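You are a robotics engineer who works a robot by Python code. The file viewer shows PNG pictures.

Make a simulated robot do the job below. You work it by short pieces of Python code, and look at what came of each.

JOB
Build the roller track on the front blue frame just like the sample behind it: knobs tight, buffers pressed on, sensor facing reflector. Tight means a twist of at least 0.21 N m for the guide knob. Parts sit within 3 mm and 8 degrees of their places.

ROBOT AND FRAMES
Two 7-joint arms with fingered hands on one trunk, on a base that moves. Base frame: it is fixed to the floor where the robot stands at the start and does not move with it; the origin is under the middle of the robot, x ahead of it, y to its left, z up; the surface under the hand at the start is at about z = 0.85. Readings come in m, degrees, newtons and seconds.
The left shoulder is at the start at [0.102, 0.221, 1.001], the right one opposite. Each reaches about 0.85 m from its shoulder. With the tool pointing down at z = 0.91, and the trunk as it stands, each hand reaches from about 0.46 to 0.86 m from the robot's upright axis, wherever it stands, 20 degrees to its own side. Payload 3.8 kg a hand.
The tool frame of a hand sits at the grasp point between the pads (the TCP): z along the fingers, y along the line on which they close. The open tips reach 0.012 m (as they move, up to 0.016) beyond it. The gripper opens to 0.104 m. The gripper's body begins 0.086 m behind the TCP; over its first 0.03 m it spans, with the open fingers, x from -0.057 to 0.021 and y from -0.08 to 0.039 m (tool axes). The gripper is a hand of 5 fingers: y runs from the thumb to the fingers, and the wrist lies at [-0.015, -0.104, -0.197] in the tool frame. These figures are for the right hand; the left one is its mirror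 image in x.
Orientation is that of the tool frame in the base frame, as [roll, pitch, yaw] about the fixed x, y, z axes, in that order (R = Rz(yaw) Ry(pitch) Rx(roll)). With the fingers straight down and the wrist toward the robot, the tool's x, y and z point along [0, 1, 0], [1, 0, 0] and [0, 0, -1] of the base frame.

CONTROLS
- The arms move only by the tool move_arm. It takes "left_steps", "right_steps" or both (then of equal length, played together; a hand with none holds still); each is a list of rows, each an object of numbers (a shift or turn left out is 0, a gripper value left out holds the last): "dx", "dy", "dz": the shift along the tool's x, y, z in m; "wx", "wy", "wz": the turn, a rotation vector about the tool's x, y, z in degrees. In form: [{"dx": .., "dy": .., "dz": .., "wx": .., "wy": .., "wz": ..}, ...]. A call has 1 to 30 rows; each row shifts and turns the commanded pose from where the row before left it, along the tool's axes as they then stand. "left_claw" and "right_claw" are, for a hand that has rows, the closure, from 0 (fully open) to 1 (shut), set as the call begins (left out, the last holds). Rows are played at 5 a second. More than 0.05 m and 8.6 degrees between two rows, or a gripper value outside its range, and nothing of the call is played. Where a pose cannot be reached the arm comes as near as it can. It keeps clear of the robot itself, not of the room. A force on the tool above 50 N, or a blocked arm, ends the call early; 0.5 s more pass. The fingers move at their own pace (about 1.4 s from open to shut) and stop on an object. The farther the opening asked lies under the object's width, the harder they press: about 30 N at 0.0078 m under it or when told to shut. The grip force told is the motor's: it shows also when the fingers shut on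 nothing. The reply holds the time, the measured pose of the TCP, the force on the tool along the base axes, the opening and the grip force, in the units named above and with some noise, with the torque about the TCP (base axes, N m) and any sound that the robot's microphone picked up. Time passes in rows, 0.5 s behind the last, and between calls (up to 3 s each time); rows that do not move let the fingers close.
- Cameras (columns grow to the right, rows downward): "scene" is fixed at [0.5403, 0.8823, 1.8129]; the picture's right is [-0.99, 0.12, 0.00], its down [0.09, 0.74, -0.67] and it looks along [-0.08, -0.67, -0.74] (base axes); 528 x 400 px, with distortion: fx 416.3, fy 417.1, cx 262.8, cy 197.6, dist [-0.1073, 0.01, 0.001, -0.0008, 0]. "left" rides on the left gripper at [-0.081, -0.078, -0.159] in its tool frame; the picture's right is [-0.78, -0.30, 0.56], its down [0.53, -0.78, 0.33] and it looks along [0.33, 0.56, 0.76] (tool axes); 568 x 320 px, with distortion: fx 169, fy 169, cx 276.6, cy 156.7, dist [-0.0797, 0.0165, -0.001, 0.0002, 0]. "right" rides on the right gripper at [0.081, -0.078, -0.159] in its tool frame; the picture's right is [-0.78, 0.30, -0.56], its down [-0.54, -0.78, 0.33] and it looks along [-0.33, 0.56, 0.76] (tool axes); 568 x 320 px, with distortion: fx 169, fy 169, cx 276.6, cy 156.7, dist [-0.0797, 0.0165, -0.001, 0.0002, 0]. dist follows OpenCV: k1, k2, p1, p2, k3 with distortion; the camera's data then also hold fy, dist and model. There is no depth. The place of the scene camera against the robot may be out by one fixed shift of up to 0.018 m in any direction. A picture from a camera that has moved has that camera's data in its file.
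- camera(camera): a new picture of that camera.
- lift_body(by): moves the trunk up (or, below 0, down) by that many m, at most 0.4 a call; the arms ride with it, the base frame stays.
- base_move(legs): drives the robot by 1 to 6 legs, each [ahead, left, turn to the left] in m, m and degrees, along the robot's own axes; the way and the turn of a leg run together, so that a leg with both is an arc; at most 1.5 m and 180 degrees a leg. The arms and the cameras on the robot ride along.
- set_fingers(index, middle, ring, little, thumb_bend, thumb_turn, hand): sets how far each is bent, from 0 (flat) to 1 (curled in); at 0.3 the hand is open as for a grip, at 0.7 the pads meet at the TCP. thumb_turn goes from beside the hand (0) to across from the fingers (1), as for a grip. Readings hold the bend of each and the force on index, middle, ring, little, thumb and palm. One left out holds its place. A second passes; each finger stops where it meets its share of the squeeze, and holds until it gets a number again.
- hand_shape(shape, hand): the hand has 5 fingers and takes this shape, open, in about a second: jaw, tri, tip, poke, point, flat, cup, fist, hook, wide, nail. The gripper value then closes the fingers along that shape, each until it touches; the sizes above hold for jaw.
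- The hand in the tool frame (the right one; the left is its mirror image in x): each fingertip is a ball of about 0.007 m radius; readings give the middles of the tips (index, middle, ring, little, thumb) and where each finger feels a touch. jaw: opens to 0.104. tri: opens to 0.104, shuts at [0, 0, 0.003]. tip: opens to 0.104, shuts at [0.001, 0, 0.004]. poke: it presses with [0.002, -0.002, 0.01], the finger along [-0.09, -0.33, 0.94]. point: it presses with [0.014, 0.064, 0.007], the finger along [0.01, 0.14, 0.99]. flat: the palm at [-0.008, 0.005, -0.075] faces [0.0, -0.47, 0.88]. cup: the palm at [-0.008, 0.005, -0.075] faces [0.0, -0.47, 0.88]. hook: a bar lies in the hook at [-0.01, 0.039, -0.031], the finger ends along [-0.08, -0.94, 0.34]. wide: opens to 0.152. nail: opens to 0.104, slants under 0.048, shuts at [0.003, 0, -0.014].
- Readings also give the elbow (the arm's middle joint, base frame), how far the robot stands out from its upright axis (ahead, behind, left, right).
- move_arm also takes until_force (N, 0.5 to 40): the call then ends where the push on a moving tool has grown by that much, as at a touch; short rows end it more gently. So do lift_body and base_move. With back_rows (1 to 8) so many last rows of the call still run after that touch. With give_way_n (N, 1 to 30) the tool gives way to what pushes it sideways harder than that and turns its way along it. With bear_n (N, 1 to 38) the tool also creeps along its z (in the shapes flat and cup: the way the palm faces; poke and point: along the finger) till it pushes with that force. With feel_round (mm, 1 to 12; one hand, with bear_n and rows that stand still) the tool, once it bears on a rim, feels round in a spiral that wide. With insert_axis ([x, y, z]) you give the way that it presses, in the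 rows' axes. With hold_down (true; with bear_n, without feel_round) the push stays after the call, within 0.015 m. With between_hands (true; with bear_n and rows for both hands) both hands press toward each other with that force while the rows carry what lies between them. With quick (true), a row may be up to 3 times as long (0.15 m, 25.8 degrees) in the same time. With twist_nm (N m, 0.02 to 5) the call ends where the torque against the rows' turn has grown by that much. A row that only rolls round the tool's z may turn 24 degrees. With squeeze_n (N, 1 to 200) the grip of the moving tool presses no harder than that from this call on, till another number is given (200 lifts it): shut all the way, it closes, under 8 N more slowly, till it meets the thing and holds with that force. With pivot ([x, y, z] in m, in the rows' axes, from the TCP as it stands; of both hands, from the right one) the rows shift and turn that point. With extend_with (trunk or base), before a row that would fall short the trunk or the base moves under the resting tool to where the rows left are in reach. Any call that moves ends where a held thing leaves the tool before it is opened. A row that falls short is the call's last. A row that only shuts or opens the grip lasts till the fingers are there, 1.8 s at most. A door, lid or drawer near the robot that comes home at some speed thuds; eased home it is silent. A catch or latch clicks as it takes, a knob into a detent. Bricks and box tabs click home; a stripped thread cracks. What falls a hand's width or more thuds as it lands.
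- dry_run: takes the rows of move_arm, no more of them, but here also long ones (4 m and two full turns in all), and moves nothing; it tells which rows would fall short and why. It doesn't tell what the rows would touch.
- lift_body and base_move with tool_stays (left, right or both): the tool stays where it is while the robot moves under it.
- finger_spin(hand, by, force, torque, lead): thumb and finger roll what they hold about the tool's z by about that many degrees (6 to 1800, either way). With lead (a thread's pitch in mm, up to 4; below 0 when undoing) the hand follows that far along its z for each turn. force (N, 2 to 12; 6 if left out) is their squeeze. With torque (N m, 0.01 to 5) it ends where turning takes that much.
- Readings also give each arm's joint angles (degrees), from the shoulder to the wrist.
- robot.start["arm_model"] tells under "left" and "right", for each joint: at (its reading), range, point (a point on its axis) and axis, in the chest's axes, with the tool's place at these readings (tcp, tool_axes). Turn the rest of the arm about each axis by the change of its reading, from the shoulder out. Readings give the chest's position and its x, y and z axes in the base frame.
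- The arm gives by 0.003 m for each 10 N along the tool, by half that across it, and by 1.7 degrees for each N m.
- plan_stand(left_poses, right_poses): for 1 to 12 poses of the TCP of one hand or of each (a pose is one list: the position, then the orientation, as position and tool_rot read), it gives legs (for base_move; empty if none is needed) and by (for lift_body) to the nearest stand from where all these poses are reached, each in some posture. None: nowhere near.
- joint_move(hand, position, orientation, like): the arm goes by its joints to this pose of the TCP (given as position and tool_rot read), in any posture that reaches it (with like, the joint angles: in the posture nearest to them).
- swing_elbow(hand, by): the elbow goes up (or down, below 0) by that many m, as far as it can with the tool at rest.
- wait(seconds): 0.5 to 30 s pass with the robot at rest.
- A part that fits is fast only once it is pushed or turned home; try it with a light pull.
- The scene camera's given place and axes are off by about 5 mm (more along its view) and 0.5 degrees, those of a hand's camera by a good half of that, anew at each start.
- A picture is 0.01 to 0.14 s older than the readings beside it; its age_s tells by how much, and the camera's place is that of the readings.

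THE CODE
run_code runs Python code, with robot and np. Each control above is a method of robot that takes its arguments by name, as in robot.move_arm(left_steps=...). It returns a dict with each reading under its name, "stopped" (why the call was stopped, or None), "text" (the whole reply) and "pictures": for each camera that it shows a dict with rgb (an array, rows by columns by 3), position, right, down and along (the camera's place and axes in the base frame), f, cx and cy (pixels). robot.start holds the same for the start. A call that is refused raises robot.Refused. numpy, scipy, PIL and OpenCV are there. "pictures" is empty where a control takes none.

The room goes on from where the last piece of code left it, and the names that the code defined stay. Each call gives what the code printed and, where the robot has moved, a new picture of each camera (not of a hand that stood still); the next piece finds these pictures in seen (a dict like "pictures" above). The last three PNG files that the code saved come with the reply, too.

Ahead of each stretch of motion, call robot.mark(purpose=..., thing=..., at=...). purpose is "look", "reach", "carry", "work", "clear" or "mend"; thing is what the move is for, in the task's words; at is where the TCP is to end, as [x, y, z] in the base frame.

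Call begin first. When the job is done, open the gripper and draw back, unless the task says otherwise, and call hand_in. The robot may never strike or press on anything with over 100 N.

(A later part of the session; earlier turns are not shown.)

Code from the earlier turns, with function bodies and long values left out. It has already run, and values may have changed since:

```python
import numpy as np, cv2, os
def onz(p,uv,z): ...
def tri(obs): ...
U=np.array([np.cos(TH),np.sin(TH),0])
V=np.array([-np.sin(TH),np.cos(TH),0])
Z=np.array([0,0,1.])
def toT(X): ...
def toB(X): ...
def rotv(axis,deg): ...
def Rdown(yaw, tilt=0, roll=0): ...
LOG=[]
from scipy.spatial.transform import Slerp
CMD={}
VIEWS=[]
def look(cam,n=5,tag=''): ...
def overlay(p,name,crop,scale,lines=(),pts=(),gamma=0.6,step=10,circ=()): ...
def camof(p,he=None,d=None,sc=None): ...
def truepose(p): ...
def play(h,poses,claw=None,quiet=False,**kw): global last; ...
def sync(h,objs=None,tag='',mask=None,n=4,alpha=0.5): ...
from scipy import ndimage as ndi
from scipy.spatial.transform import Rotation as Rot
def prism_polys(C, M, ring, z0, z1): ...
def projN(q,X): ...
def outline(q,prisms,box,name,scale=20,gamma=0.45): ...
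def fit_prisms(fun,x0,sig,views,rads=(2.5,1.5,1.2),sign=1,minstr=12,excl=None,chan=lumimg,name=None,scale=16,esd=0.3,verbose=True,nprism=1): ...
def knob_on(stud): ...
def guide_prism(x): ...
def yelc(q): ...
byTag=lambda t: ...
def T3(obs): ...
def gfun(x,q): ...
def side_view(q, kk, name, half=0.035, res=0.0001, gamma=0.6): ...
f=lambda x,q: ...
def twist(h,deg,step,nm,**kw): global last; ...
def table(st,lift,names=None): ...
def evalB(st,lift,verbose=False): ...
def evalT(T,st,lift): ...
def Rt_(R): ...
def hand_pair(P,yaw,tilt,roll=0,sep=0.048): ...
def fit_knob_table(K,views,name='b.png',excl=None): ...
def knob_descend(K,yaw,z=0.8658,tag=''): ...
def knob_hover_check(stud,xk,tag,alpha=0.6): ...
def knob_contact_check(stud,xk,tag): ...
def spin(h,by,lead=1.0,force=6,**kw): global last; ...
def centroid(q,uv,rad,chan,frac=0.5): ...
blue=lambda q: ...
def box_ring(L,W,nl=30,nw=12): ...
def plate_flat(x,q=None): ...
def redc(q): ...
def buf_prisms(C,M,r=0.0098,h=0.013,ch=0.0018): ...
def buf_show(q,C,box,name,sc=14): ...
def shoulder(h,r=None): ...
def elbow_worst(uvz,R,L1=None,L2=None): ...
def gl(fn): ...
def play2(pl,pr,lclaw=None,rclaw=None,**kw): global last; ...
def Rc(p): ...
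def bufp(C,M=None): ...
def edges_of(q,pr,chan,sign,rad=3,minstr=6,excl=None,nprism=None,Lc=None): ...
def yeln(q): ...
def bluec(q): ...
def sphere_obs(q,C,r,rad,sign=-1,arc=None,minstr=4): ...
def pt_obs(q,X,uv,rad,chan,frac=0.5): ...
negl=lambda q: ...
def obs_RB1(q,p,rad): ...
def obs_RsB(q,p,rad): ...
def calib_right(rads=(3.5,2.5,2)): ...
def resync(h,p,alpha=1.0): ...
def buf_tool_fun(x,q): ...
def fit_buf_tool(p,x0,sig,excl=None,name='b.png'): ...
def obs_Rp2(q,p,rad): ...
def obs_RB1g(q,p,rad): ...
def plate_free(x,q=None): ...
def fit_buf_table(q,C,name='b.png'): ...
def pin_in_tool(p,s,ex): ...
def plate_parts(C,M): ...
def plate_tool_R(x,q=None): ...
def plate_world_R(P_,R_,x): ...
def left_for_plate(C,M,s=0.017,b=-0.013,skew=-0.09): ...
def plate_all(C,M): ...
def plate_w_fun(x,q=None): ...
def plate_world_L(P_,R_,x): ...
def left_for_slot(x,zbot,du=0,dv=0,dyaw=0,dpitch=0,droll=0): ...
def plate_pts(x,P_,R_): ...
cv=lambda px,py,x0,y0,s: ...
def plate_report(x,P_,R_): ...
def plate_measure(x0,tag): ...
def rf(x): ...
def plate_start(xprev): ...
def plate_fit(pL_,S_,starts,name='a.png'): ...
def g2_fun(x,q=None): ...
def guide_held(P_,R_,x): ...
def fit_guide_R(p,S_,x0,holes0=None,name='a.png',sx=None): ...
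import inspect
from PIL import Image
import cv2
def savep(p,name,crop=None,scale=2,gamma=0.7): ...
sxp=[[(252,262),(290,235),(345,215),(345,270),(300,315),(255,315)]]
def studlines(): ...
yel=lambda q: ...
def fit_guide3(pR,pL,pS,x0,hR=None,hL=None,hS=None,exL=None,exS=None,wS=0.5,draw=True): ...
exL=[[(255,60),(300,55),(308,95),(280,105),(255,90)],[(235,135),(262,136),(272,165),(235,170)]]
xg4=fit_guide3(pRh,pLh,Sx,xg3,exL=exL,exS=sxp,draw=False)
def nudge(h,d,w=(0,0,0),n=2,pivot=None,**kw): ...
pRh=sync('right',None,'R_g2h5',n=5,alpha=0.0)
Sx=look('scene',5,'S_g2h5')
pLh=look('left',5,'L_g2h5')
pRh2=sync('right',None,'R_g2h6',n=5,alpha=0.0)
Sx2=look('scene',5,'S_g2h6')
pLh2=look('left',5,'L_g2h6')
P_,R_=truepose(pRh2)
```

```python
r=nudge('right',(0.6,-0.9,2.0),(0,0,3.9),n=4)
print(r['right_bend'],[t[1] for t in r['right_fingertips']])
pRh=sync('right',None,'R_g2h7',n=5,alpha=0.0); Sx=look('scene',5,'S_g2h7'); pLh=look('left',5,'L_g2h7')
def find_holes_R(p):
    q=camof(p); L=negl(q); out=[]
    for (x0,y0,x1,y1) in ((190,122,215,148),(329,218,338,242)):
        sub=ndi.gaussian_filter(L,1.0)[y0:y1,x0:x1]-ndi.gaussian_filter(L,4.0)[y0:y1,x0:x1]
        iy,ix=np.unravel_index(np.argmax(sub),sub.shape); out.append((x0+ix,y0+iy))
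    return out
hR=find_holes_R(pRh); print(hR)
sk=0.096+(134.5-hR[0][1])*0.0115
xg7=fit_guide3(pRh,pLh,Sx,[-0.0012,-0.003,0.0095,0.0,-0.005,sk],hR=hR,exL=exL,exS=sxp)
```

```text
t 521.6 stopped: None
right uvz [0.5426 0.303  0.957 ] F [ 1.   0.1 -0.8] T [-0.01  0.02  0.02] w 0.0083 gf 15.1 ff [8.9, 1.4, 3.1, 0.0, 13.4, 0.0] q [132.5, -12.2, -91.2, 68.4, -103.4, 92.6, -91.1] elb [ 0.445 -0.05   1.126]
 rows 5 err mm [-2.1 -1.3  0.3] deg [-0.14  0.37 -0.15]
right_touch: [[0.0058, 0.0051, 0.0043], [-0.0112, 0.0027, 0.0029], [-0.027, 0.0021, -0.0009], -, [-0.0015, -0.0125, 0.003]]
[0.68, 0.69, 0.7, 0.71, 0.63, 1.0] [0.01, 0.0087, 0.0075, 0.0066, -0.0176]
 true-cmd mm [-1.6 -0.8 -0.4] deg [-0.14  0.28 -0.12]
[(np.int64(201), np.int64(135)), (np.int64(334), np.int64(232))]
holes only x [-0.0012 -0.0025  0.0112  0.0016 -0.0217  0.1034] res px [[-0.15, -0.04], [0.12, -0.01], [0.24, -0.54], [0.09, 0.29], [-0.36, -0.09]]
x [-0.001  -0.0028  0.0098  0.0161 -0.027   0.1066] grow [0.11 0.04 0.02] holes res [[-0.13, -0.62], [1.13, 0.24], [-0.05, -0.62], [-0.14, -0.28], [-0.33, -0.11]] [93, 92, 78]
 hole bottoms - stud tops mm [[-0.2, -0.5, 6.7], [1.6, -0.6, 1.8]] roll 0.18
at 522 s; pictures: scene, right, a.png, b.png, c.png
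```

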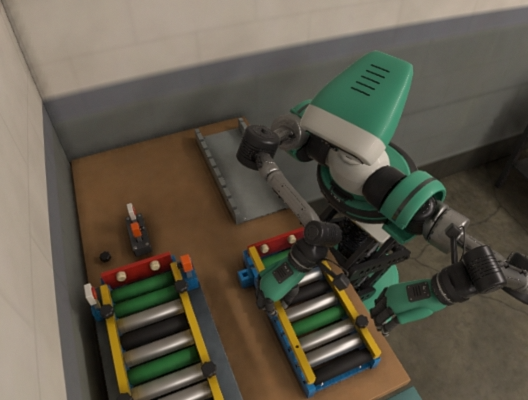

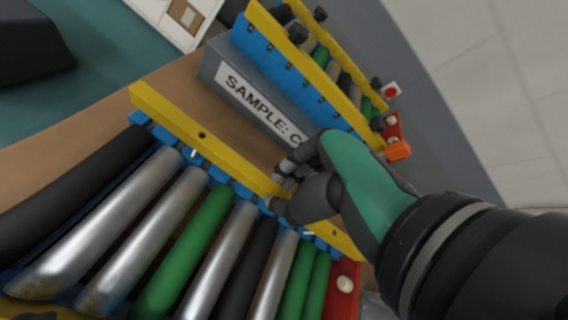

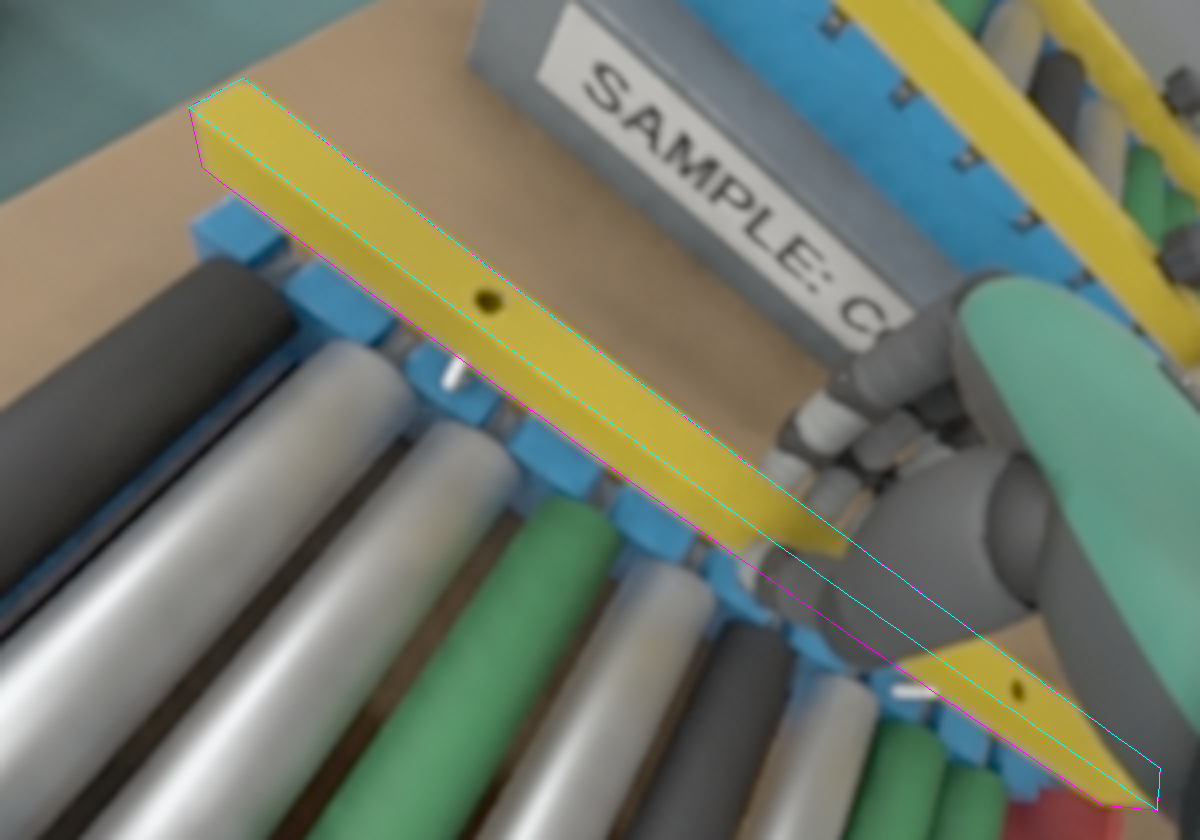

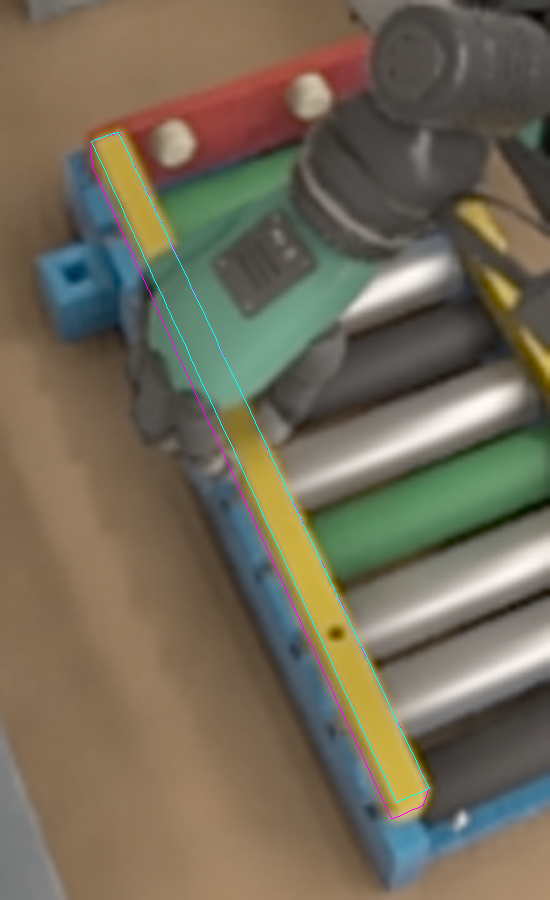

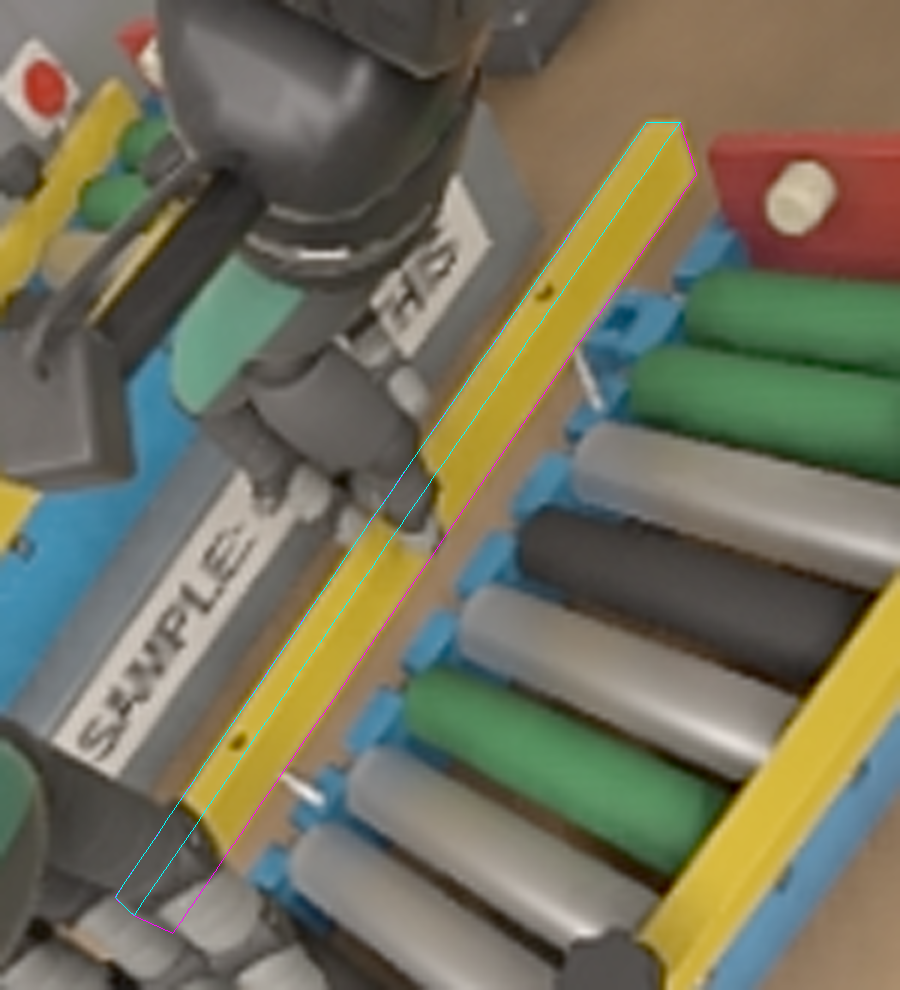

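```python
P0,R0=CMD['right']
W=Rot.from_rotvec(toB(np.radians([1.3,0,0.65]))).as_matrix(); R1=W@R0
c0=P0+R0@xg7[:3]
P1=c0+toB(np.array([-0.7,0.5,0.0])/1000)-R1@xg7[:3]
sl=Slerp([0,1],Rot.from_matrix(np.array([R0,R1])))
ps=[(P0+(P1-P0)*t,sl([t]).as_matrix()[0]) for t in (0.5,1.0)]
for dz in np.cumsum([0.001,0.0015,0.002,0.002,0.002,0.003]+[0.004]*5+[0.003,0.002,0.0015,0.001]):
    ps.append((P1-[0,0,dz],R1))
print(dz)
r=play('right',ps,until_force=3)
pRh=sync('right',None,'R_g2d',n=4,alpha=0.0); Sx=look('scene',4,'S_g2d'); pLh=look('left',4,'L_g2d')
hR=find_holes_R(pRh); print(hR)
xg8=fit_guide3(pRh,pLh,Sx,xg7,hR=hR,exL=exL,exS=sxp)
```

```text
0.03900000000000001
t 525.4 stopped: stopped in row 17 (right hand): the force on the tool changed by as much as was asked; the commanded pose now lies on the row's line, as far along as the tool got
right uvz [0.5423 0.3037 0.9203] F [ 0.  -0.3 -0.9] T [ 0.03 -0.01 -0.06] w 0.0077 gf 15.0 ff [9.4, 1.3, 3.1, 0.0, 13.8, 0.0] q [129.6, -10.3, -93.6, 73.5, -105.7, 89.3, -86.9] elb [ 0.455 -0.054  1.113]
 rows 17 err mm [-1.6 -0.9  0. ] deg [-0.13  0.3  -0.09]
right_touch: [[0.0062, 0.005, 0.0042], [-0.0102, 0.0045, 0.0042], [-0.0268, 0.0016, -0.0012], -, [-0.0014, -0.0111, 0.0033]]
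 true-cmd mm [-1.3 -1.7  0.2] deg [-0.12  0.23 -0.12]
[(np.int64(205), np.int64(137)), (np.int64(334), np.int64(222))]
holes only x [-0.005   0.0064  0.0142  0.0318  0.0197  0.036 ] res px [[-0.52, -0.08], [-0.02, 1.04], [1.15, -1.37], [-3.79, 1.17], [-2.49, -1.49]]
x [-0.0034  0.0004  0.0121  0.0756  0.0134  0.0709] grow [-0.46 -0.23  0.25] holes res [[-2.6, -0.09], [-0.02, 6.82], [1.1, -0.84], [-1.48, 1.1], [-1.35, -1.58]] [49, 98, 37]
 hole bottoms - stud tops mm [[6.9, -2.2, -37.4], [-0.6, -2.4, -30.2]] roll 3.66
at 525 s; pictures: scene, right, a.png, b.png, c.png
```

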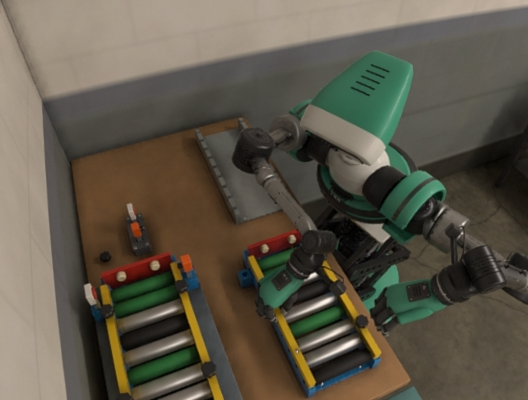

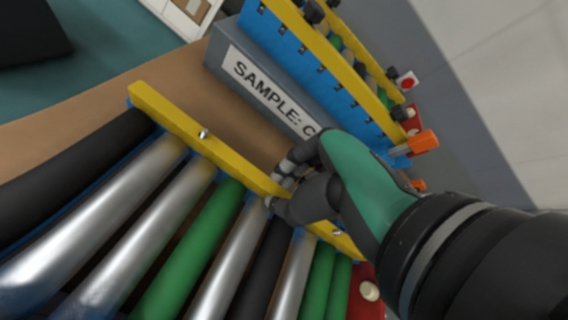

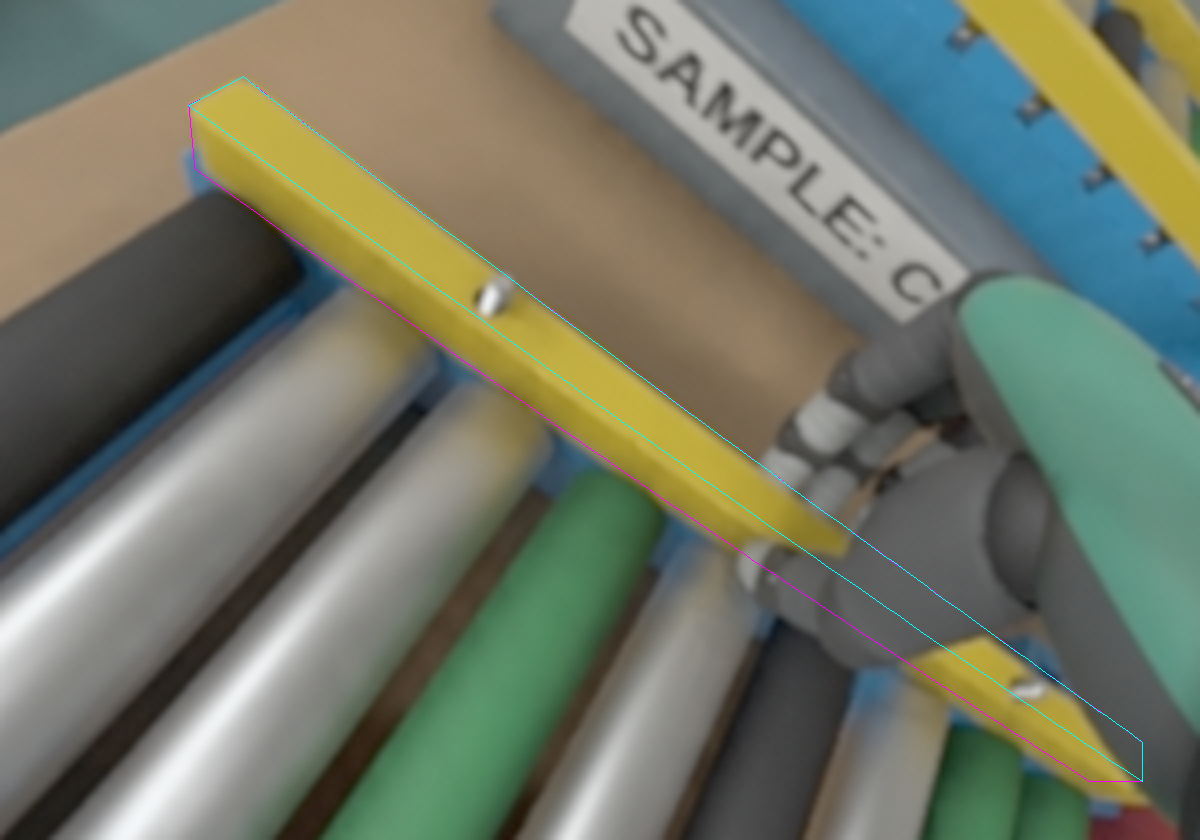

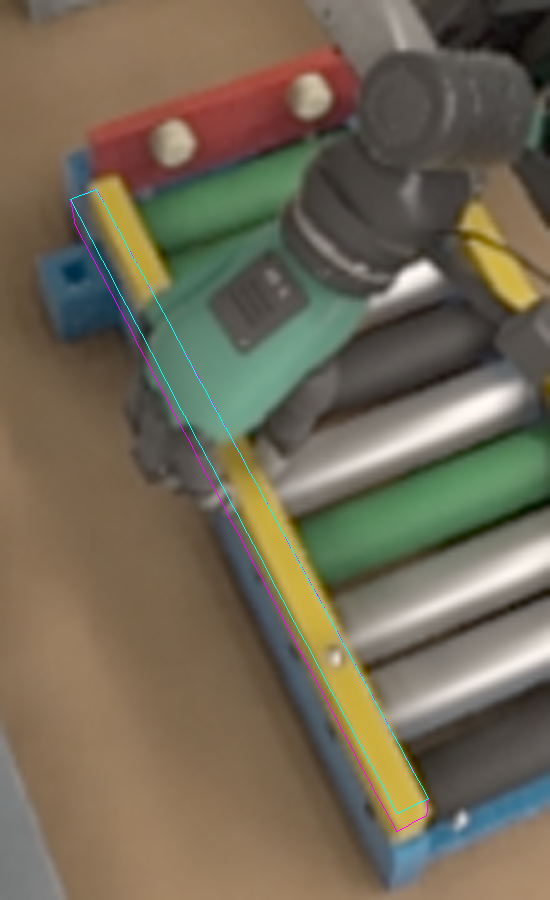

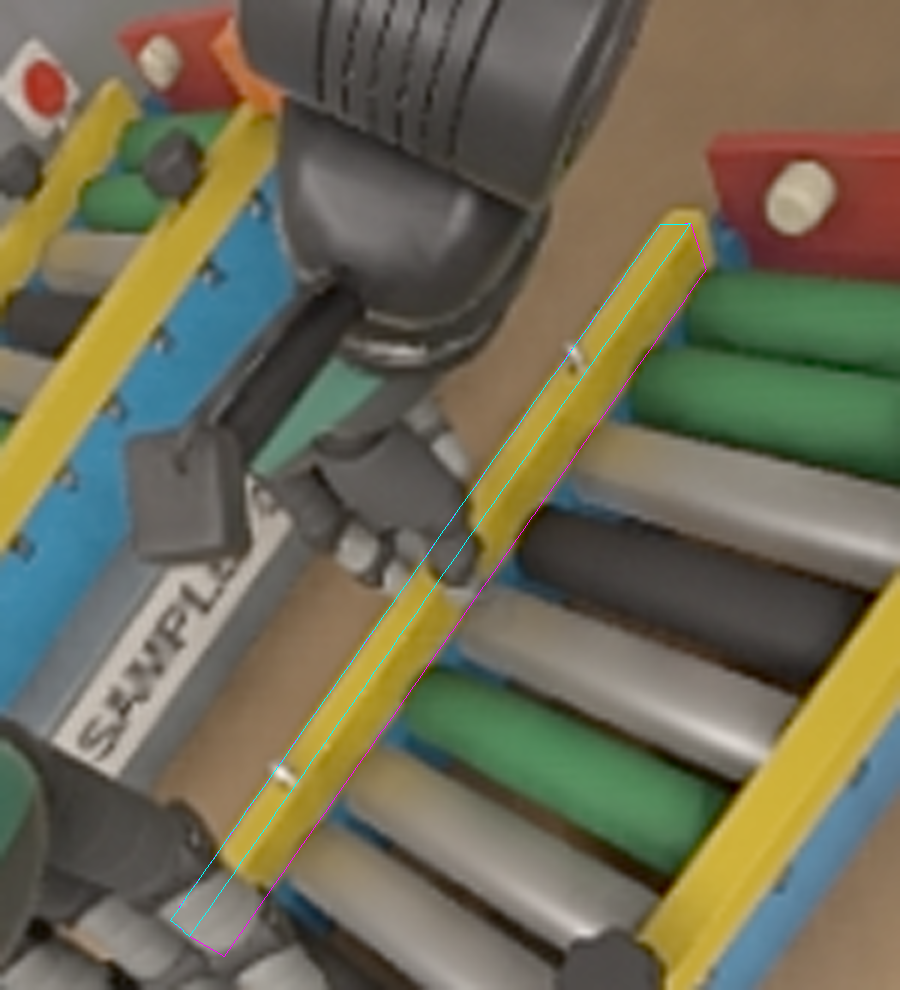

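```python
print([ (v['tag'],v['cam']) for v in VIEWS if v.get('tag')][-120:])
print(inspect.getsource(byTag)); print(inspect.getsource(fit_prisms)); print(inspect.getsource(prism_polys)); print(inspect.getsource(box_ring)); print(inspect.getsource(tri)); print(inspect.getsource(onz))
def visible(X,minpx=0,maxd=0.5):
    out=[]
    for v in VIEWS:
        if v['cam']=='scene' or not v.get('tag'): continue
        q=camof(v); d=(toB(X)-q['position'])@q['along']; D=np.linalg.norm(toB(X)-q['position'])
        if d<0.03 or D>maxd or d/D<0.45: continue
        uv=projN(q,toB(np.array([X])))[0]
        if 15<uv[0]<553 and 15<uv[1]<305: out.append((round(D,3),v['tag'],uv.round(0).tolist(),toT(q['position']).round(2).tolist()))
    return sorted(out)
for o in visible([0.80,-0.074,0.93])[:25]: print(o)
```

```text
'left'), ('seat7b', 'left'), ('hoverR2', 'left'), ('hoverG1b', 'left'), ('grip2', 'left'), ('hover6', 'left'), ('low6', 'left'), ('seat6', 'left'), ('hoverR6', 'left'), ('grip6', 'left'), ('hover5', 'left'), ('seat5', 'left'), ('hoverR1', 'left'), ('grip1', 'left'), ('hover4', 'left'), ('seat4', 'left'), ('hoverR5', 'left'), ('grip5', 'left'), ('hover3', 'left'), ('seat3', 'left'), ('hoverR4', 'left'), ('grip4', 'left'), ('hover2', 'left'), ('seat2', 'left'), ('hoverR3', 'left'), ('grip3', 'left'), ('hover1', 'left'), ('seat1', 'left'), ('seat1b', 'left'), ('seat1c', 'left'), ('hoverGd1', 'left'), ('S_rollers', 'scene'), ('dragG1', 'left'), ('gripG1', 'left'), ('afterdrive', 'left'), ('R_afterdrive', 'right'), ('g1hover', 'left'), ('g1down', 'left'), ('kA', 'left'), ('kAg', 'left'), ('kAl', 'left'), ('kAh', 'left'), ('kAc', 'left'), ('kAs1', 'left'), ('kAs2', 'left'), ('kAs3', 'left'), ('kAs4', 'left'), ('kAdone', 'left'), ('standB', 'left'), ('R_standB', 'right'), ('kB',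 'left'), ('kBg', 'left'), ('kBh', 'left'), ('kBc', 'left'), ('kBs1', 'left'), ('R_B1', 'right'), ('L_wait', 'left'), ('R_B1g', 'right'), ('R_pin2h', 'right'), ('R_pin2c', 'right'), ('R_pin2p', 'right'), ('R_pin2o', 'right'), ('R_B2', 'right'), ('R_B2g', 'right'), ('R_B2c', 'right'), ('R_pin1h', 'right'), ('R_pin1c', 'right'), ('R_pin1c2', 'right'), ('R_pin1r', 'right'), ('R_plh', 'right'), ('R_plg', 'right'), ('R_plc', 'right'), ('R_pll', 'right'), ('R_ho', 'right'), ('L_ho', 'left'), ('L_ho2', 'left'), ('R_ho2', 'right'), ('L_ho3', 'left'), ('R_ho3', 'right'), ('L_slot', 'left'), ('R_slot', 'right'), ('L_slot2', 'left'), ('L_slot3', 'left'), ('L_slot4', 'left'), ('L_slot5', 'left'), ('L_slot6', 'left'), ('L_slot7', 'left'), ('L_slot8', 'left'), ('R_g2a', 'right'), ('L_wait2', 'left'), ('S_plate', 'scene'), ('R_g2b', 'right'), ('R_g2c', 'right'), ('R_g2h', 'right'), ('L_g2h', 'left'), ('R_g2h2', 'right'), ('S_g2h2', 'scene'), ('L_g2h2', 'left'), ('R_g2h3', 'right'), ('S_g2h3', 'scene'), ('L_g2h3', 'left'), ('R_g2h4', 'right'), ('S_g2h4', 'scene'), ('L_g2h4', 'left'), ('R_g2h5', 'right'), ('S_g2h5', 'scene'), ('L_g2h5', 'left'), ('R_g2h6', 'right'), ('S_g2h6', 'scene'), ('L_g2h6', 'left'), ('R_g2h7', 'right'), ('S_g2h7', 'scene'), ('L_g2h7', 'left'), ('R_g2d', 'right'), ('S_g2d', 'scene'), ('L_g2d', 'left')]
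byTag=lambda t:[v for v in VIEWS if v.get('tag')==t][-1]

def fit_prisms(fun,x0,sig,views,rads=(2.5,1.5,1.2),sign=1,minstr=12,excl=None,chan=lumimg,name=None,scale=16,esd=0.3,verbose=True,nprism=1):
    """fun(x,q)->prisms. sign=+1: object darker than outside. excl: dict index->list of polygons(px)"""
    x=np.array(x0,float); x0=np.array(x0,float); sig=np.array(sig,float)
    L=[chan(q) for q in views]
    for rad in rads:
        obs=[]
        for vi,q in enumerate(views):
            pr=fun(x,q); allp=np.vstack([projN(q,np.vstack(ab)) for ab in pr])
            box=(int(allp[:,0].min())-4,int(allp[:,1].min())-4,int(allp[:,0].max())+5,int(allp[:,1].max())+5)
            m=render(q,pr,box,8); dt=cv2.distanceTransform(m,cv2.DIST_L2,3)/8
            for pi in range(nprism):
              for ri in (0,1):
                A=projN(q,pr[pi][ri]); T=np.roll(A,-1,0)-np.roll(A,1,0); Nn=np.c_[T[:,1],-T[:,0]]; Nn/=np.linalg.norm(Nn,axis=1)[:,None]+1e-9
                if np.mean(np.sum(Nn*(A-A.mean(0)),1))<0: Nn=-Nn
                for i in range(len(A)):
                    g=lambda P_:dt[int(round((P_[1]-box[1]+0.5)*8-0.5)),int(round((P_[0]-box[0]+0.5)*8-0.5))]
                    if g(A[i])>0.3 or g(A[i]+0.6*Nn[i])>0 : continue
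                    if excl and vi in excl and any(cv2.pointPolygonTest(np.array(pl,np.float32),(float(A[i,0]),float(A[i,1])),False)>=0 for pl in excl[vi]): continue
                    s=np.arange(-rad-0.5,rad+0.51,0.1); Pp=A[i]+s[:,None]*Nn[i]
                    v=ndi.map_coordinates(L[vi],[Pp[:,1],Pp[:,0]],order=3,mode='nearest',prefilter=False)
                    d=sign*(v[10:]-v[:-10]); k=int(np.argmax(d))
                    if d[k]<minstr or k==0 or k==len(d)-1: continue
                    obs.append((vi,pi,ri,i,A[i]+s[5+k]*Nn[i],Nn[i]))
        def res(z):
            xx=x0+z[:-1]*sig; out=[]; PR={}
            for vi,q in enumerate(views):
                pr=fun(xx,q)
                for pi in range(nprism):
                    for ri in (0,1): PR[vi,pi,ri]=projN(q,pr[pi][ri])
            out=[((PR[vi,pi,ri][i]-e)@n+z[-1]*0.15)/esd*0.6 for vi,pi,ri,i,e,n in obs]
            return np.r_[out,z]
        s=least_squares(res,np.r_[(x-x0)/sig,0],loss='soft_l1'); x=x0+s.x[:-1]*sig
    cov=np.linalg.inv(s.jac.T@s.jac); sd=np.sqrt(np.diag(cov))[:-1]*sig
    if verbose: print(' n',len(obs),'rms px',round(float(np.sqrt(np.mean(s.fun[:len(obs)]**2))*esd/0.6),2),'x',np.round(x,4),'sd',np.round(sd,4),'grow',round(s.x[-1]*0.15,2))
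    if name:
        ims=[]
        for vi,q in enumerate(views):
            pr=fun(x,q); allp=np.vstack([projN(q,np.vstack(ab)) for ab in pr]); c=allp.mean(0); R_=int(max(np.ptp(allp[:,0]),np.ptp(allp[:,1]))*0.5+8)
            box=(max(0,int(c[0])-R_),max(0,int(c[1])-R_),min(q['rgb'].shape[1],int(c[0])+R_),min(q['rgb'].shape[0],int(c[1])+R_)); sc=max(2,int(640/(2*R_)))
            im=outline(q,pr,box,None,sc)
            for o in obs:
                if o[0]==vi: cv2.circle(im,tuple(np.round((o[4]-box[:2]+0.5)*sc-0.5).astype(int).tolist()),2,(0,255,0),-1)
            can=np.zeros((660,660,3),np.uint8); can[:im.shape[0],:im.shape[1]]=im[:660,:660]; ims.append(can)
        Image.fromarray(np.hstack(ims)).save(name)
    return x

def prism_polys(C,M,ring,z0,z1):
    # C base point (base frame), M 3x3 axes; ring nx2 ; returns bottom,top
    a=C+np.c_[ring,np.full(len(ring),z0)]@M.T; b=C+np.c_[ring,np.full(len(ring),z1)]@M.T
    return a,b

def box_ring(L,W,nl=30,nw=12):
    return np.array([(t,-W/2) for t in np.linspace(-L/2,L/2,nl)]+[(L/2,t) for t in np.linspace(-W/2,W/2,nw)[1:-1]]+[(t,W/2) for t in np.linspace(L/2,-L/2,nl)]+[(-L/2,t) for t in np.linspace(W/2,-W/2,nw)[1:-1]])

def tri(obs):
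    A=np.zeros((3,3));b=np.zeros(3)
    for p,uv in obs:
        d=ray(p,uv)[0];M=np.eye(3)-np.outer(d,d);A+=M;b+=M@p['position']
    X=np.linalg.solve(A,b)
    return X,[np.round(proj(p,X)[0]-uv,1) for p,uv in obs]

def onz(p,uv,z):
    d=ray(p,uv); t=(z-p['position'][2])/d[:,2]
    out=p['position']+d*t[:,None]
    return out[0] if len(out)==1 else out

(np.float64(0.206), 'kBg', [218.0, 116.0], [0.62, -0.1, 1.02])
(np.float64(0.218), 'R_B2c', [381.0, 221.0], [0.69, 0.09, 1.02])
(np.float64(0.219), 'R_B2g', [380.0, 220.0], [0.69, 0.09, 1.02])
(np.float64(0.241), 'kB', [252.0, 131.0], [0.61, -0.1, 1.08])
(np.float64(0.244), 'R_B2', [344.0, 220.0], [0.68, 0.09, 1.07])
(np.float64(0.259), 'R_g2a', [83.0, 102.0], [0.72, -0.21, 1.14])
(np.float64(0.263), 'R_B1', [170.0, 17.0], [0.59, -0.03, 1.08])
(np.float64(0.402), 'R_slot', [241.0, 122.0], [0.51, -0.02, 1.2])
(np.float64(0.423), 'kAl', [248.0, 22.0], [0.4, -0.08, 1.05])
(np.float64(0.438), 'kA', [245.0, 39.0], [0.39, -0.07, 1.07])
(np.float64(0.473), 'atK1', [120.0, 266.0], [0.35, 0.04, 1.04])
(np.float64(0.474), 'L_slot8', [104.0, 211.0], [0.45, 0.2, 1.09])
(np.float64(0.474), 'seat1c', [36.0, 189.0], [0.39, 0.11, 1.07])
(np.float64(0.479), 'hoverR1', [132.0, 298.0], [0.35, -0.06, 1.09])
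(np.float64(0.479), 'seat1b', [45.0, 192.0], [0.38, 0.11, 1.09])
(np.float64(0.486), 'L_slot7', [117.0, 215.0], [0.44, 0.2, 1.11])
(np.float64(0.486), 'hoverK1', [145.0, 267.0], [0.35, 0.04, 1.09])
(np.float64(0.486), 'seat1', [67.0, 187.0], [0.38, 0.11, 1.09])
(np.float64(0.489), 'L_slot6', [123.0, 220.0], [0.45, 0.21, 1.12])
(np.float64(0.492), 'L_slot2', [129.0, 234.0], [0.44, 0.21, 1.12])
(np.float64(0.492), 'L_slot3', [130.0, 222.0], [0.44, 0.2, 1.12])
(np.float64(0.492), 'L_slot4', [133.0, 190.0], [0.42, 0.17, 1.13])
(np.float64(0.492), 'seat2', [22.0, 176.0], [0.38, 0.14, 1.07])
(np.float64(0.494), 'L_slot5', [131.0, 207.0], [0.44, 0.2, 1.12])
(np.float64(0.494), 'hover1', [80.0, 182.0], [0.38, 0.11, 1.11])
at 525 s; pictures: none, as the robot has not moved
```

```python
def crops(tags,X,R=45,scale=6,name='a.png',gamma=0.6,lines=(),pts=(),cols=3):
    ims=[]
    for t in tags:
        v=byTag(t) if isinstance(t,str) else t; q=camof(v); uv=projN(q,toB(np.array([X])))[0]; H_,W_=q['rgb'].shape[:2]
        x0=int(np.clip(uv[0]-R,0,W_-2*R)); y0=int(np.clip(uv[1]-R,0,H_-2*R))
        im=overlay(q,None,(x0,y0,x0+2*R,y0+2*R),scale,lines=lines,pts=pts,gamma=gamma)
        cv2.putText(im,v['tag'],(40,im.shape[0]-10),0,0.7,(255,255,255),2); ims.append(im)
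    while len(ims)%cols: ims.append(np.zeros_like(ims[0]))
    Image.fromarray(np.vstack([np.hstack(ims[i:i+cols]) for i in range(0,len(ims),cols)])).save(name)
crops(['kBg','kB','R_g2a','R_B1'],[0.80,-0.105,0.915],R=55,scale=6,cols=2)
crops(['R_B2c','R_B2','R_slot','S_g2d'],[0.80,-0.105,0.915],R=45,scale=7,cols=2,name='b.png')
for o in visible([0.745,0.152,1.01])[:25]: print(o)
```

```text
(np.float64(0.11), 'R_B2', [161.0, 17.0], [0.68, 0.09, 1.07])
(np.float64(0.214), 'dragG1', [143.0, 59.0], [0.56, 0.05, 1.03])
(np.float64(0.214), 'gripG1', [149.0, 59.0], [0.56, 0.05, 1.03])
(np.float64(0.232), 'hoverGd1', [188.0, 86.0], [0.54, 0.05, 1.04])
(np.float64(0.251), 'L_ho2', [222.0, 62.0], [0.61, 0.1, 1.21])
(np.float64(0.251), 'L_ho3', [222.0, 62.0], [0.61, 0.1, 1.21])
(np.float64(0.277), 'L_ho', [251.0, 88.0], [0.63, 0.1, 1.26])
(np.float64(0.291), 'kB', [104.0, 284.0], [0.61, -0.1, 1.08])
(np.float64(0.347), 'R_slot', [110.0, 29.0], [0.51, -0.02, 1.2])
(np.float64(0.368), 'R_ho2', [248.0, 168.0], [0.38, 0.18, 1.05])
(np.float64(0.368), 'R_ho3', [249.0, 168.0], [0.38, 0.18, 1.05])
(np.float64(0.369), 'R_ho', [248.0, 169.0], [0.38, 0.18, 1.05])
(np.float64(0.372), 'R_g2d', [413.0, 130.0], [0.45, 0.37, 1.08])
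(np.float64(0.378), 'hover3', [64.0, 275.0], [0.38, 0.18, 1.1])
(np.float64(0.379), 'hover2', [87.0, 300.0], [0.38, 0.14, 1.1])
(np.float64(0.381), 'R_g2h', [381.0, 125.0], [0.47, 0.39, 1.12])
(np.float64(0.381), 'R_g2h2', [381.0, 125.0], [0.47, 0.39, 1.12])
(np.float64(0.382), 'R_g2h5', [388.0, 130.0], [0.46, 0.38, 1.11])
(np.float64(0.382), 'R_g2h6', [388.0, 130.0], [0.46, 0.38, 1.11])
(np.float64(0.382), 'R_g2h7', [390.0, 139.0], [0.45, 0.38, 1.12])
(np.float64(0.383), 'R_g2h3', [385.0, 128.0], [0.46, 0.38, 1.11])
(np.float64(0.383), 'R_g2h4', [385.0, 128.0], [0.46, 0.38, 1.11])
(np.float64(0.385), 'hover4', [48.0, 252.0], [0.38, 0.22, 1.1])
(np.float64(0.411), 'afterdrive', [261.0, 18.0], [0.36, 0.17, 1.15])
(np.float64(0.42), 'kAg', [121.0, 78.0], [0.4, -0.08, 1.02])
at 525 s; pictures: a.png, b.png
```

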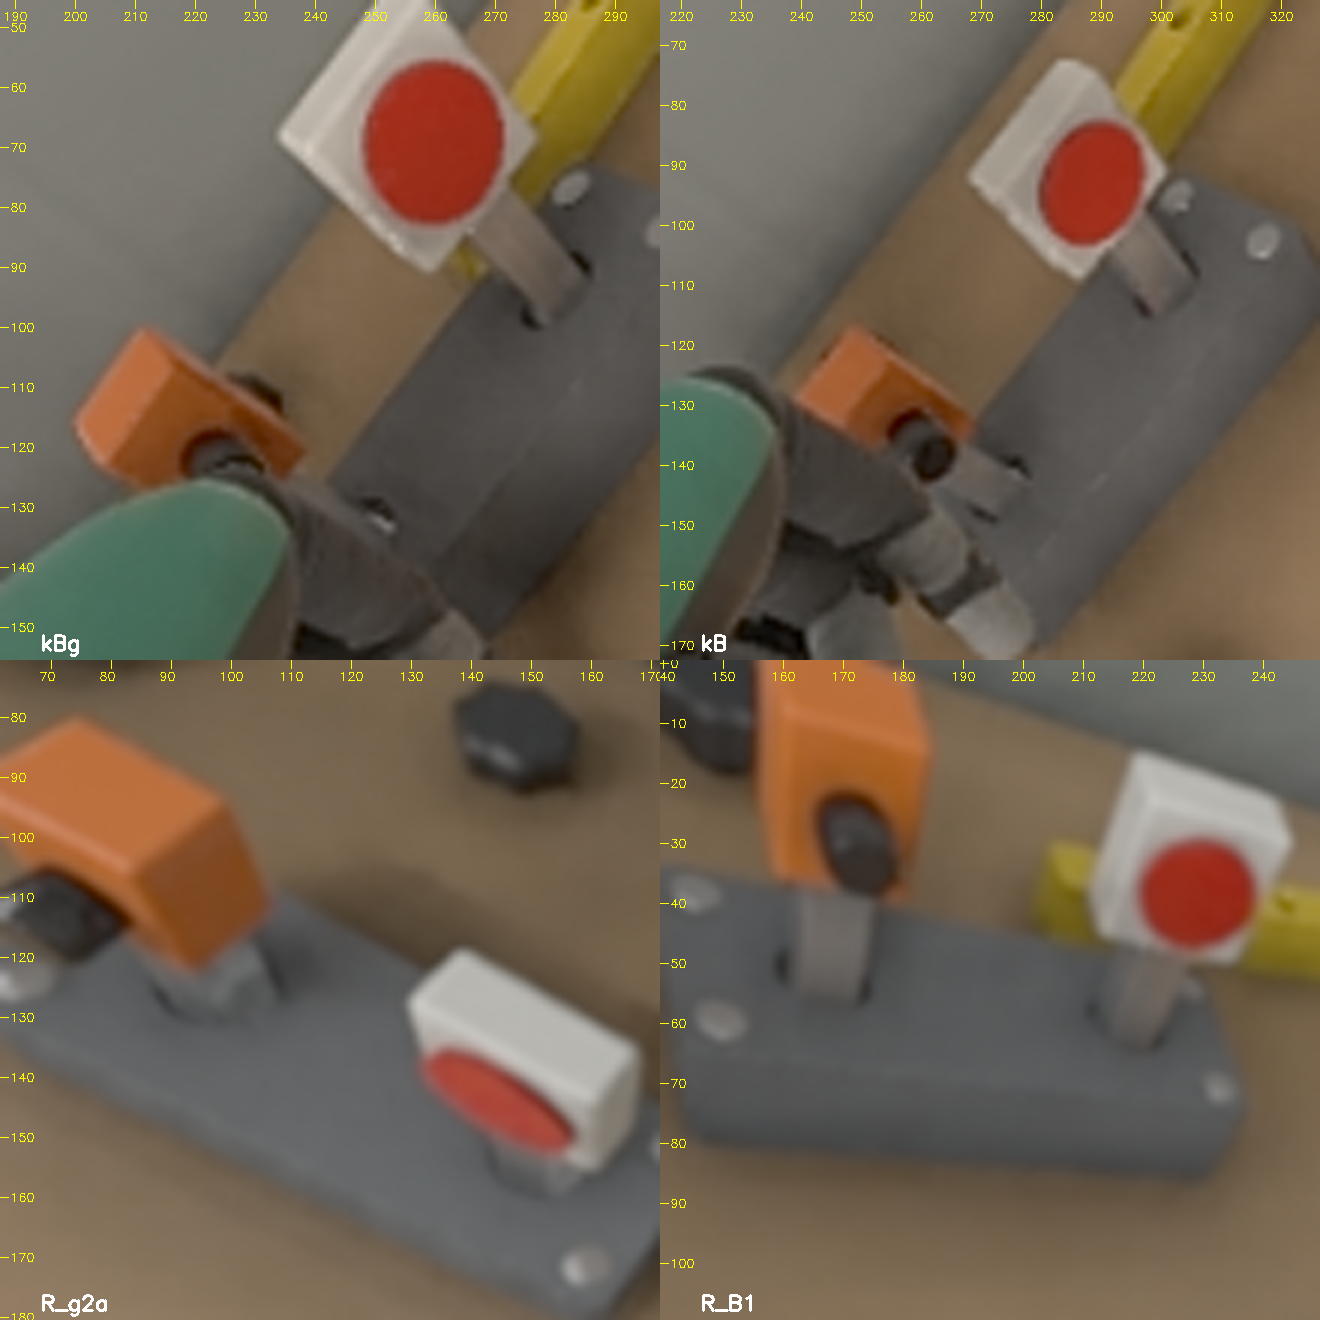

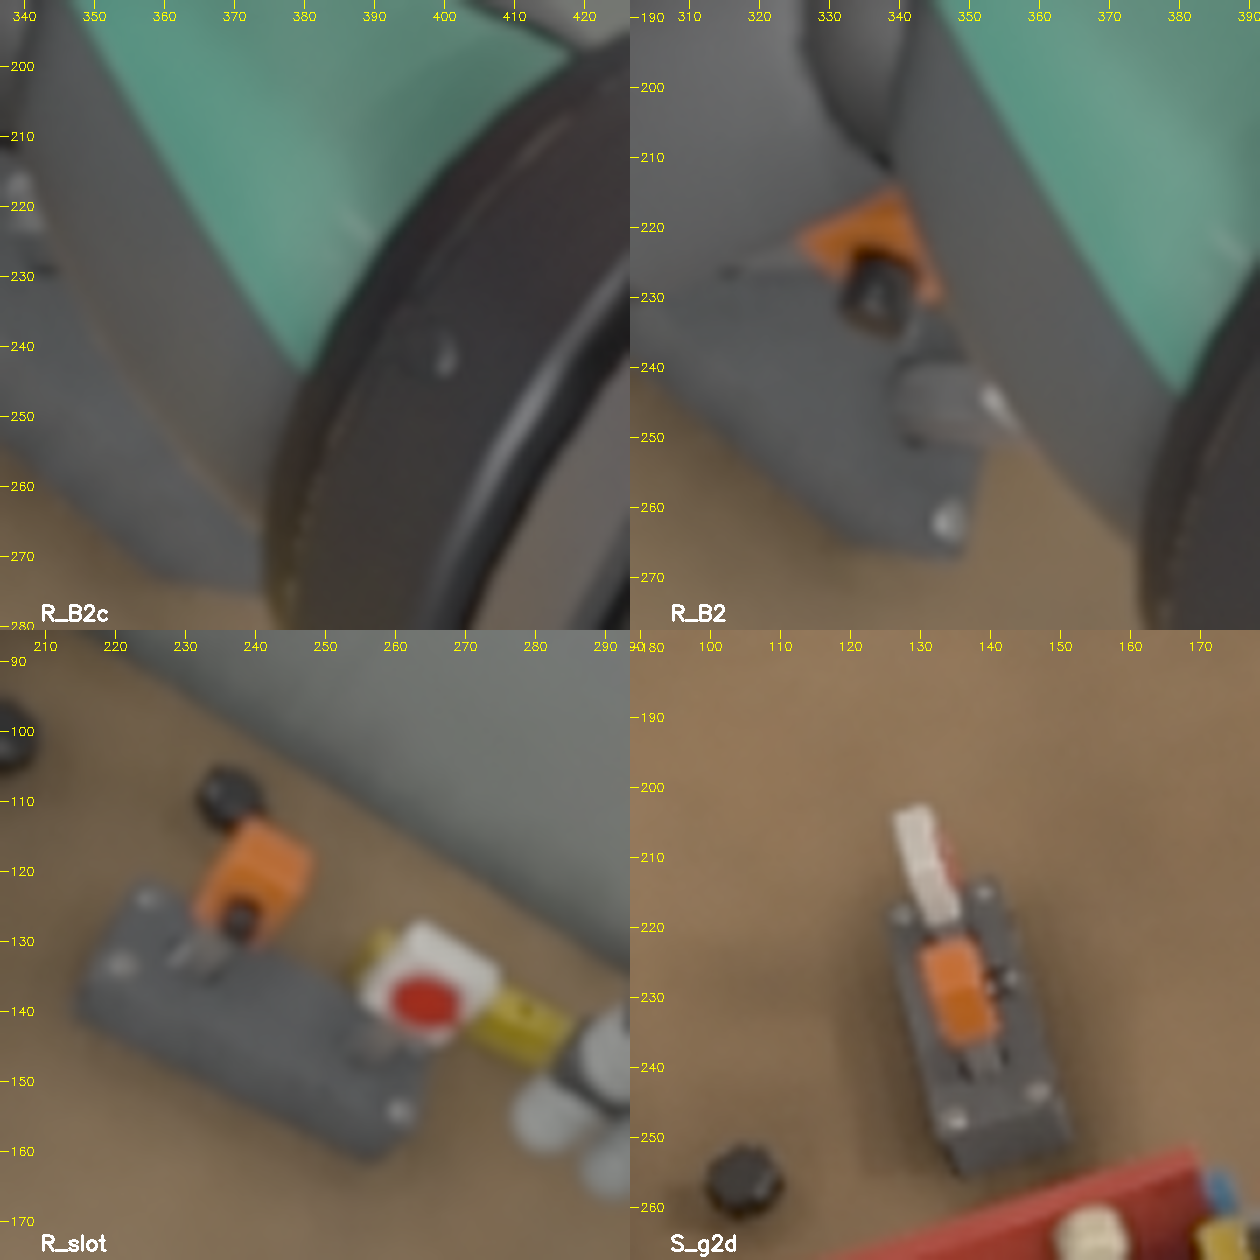

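```python
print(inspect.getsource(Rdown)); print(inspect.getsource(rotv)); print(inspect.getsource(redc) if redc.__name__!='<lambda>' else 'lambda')
def Mz(yaw): return rotv(Z,np.degrees(yaw))@np.array([U,V,Z]).T
def sensor_box(x,q=None):  # u,v,yaw,du,dv,z0,z1
    return [prism_polys(toB([x[0],x[1],0]),Mz(x[2]),box_ring(x[3],x[4],10,10),x[5],x[6])]
def box_edges(x):
    a,b=prism_polys(toB([x[0],x[1],0]),Mz(x[2]),np.array([[-1,-1],[1,-1],[1,1],[-1,1],[-1,-1]])*np.array([x[3],x[4]])/2,x[5],x[6])
    a=np.array([toT(p) for p in a]); b=np.array([toT(p) for p in b])
    return [a,b]+[[a[i],b[i]] for i in range(4)]
# corner picks
q1,q2,q3,q4,q5=[camof(byTag(t)) for t in ('kBg','kB','R_g2a','R_B1','R_slot')]
def T(obs):
    X,res=tri([(q,np.array([uv],float)) for q,uv in obs]); print(toT(X).round(4),[np.ravel(r).tolist() for r in res])
print('sensor top near(-u) -v corner'); T([(q1,(220.5,108)),(q2,(255.5,121.5)),(q3,(83.5,106)),(q4,(184.5,13.5))])
print('sensor top far(+u) -v corner'); T([(q1,(211.5,100)),(q2,(248.7,116.8)),(q3,(98.5,93))])
print('sensor bottom near -v corner'); T([(q1,(238.5,121)),(q2,(269,133.5)),(q3,(94,122)),(q4,(181,39.5))])
print('refl top near +v'); T([(q1,(238,71)),(q2,(271,95.5)),(q3,(129,127)),(q4,(217.5,20))])
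print('refl bottom near -v'); T([(q1,(277.5,67)),(q2,(301,90.5)),(q3,(160,155.5)),(q4,(236,50))])
print('refl bottom near +v'); T([(q1,(259,90.5)),(q2,(286.5,109)),(q4,(211,45))])
```

```text
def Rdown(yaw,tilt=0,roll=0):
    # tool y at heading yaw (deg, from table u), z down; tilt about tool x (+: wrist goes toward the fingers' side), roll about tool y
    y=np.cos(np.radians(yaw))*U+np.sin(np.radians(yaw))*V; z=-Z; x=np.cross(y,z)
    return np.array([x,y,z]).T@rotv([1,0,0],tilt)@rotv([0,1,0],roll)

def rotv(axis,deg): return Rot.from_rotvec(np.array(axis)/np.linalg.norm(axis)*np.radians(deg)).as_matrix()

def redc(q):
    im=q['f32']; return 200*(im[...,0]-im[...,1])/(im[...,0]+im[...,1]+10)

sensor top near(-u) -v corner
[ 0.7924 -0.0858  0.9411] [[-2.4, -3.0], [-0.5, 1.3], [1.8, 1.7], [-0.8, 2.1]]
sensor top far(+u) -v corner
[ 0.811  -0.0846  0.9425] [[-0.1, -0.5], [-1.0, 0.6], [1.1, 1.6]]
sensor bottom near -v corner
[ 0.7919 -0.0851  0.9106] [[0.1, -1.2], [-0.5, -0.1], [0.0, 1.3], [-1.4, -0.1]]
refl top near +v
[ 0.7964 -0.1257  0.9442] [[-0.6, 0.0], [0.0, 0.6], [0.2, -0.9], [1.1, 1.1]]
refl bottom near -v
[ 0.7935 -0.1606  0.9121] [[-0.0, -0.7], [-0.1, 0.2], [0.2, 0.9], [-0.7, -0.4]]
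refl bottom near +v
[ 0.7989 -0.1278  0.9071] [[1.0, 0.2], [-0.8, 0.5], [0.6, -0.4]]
at 525 s; pictures: none, as the robot has not moved
```

```python
org=lambda q:(q['f32'][...,0]-q['f32'][...,1])+0.5*(q['f32'][...,0]-q['f32'][...,2])
qS=camof(byTag('S_g2d'))
exs={0:[[(205,120),(232,115),(240,135),(205,135)]],1:[[(235,126),(243,128),(256,130),(266,133),(266,145),(235,145)]],2:[[(55,103),(80,106),(84,116),(70,125),(55,120)]],3:[[(165,30),(180,30),(180,42),(165,42)],[(140,-5),(200,-5),(200,3),(140,3)]],4:[[(234,125),(241,125),(241,132),(234,132)]],5:[[(137,224),(144,224),(144,233),(137,233)]]}
xs=fit_prisms(sensor_box,[0.8015,-0.073,0,0.018,0.024,0.910,0.943],[.003,.003,.06,.003,.003,.003,.003],[q1,q2,q3,q5,qS],rads=(3,2,1.5),sign=-1,chan=org,excl={0:exs[0],1:exs[1],2:exs[2],3:exs[4],4:exs[5]},name='a.png',minstr=10)
wht=lambda q:q['f32'][...,2]*1.0
xr=fit_prisms(sensor_box,[0.8015,-0.143,0,0.012,0.034,0.910,0.944],[.003,.003,.06,.003,.003,.003,.003],[q1,q2,q3,q4,qS],rads=(3,2,1.5),sign=-1,chan=wht,name='b.png',minstr=10,excl={2:[[(130,133),(158,140),(160,156),(130,156)]],3:[[(218,42),(240,42),(240,52),(218,52)]],4:[[(131,203),(138,203),(138,218),(133,218)]]})
```

```text
n 146 rms px 0.48 x [ 0.8016 -0.0731 -0.0052  0.019   0.0236  0.9107  0.9418] sd [0.0002 0.0001 0.0147 0.0005 0.0004 0.0004 0.0002] grow 0.21
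 n 156 rms px 0.54 x [ 0.8009 -0.1437 -0.0092  0.0144  0.0333  0.9109  0.9445] sd [0.0003 0.0001 0.013  0.0007 0.0004 0.0004 0.0002] grow 0.09
at 525 s; pictures: none, as the robot has not moved
```

View a.png

```text
The path a.png is not an absolute path, it should start with `/`. Maybe you meant /a.png?
```

```python
import os; print(os.getcwd())
ln=box_edges(xs)+box_edges(xr)+box_edges([xs[0],xs[1],0,0.012,0.012,0.88,0.9107])+box_edges([xr[0],xr[1],0,0.012,0.012,0.88,0.9107])
crops(['kBg','kB','R_g2a','R_B1'],[0.80,-0.105,0.915],R=55,scale=6,cols=2,lines=ln,name='c.png')
crops(['R_B2','dragG1','hoverGd1','L_ho2','L_ho','kB'],[0.745,0.152,0.99],R=45,scale=5,cols=3,name='b.png')
```

```text
/workdir/runs/start0
at 525 s; pictures: c.png, b.png
```

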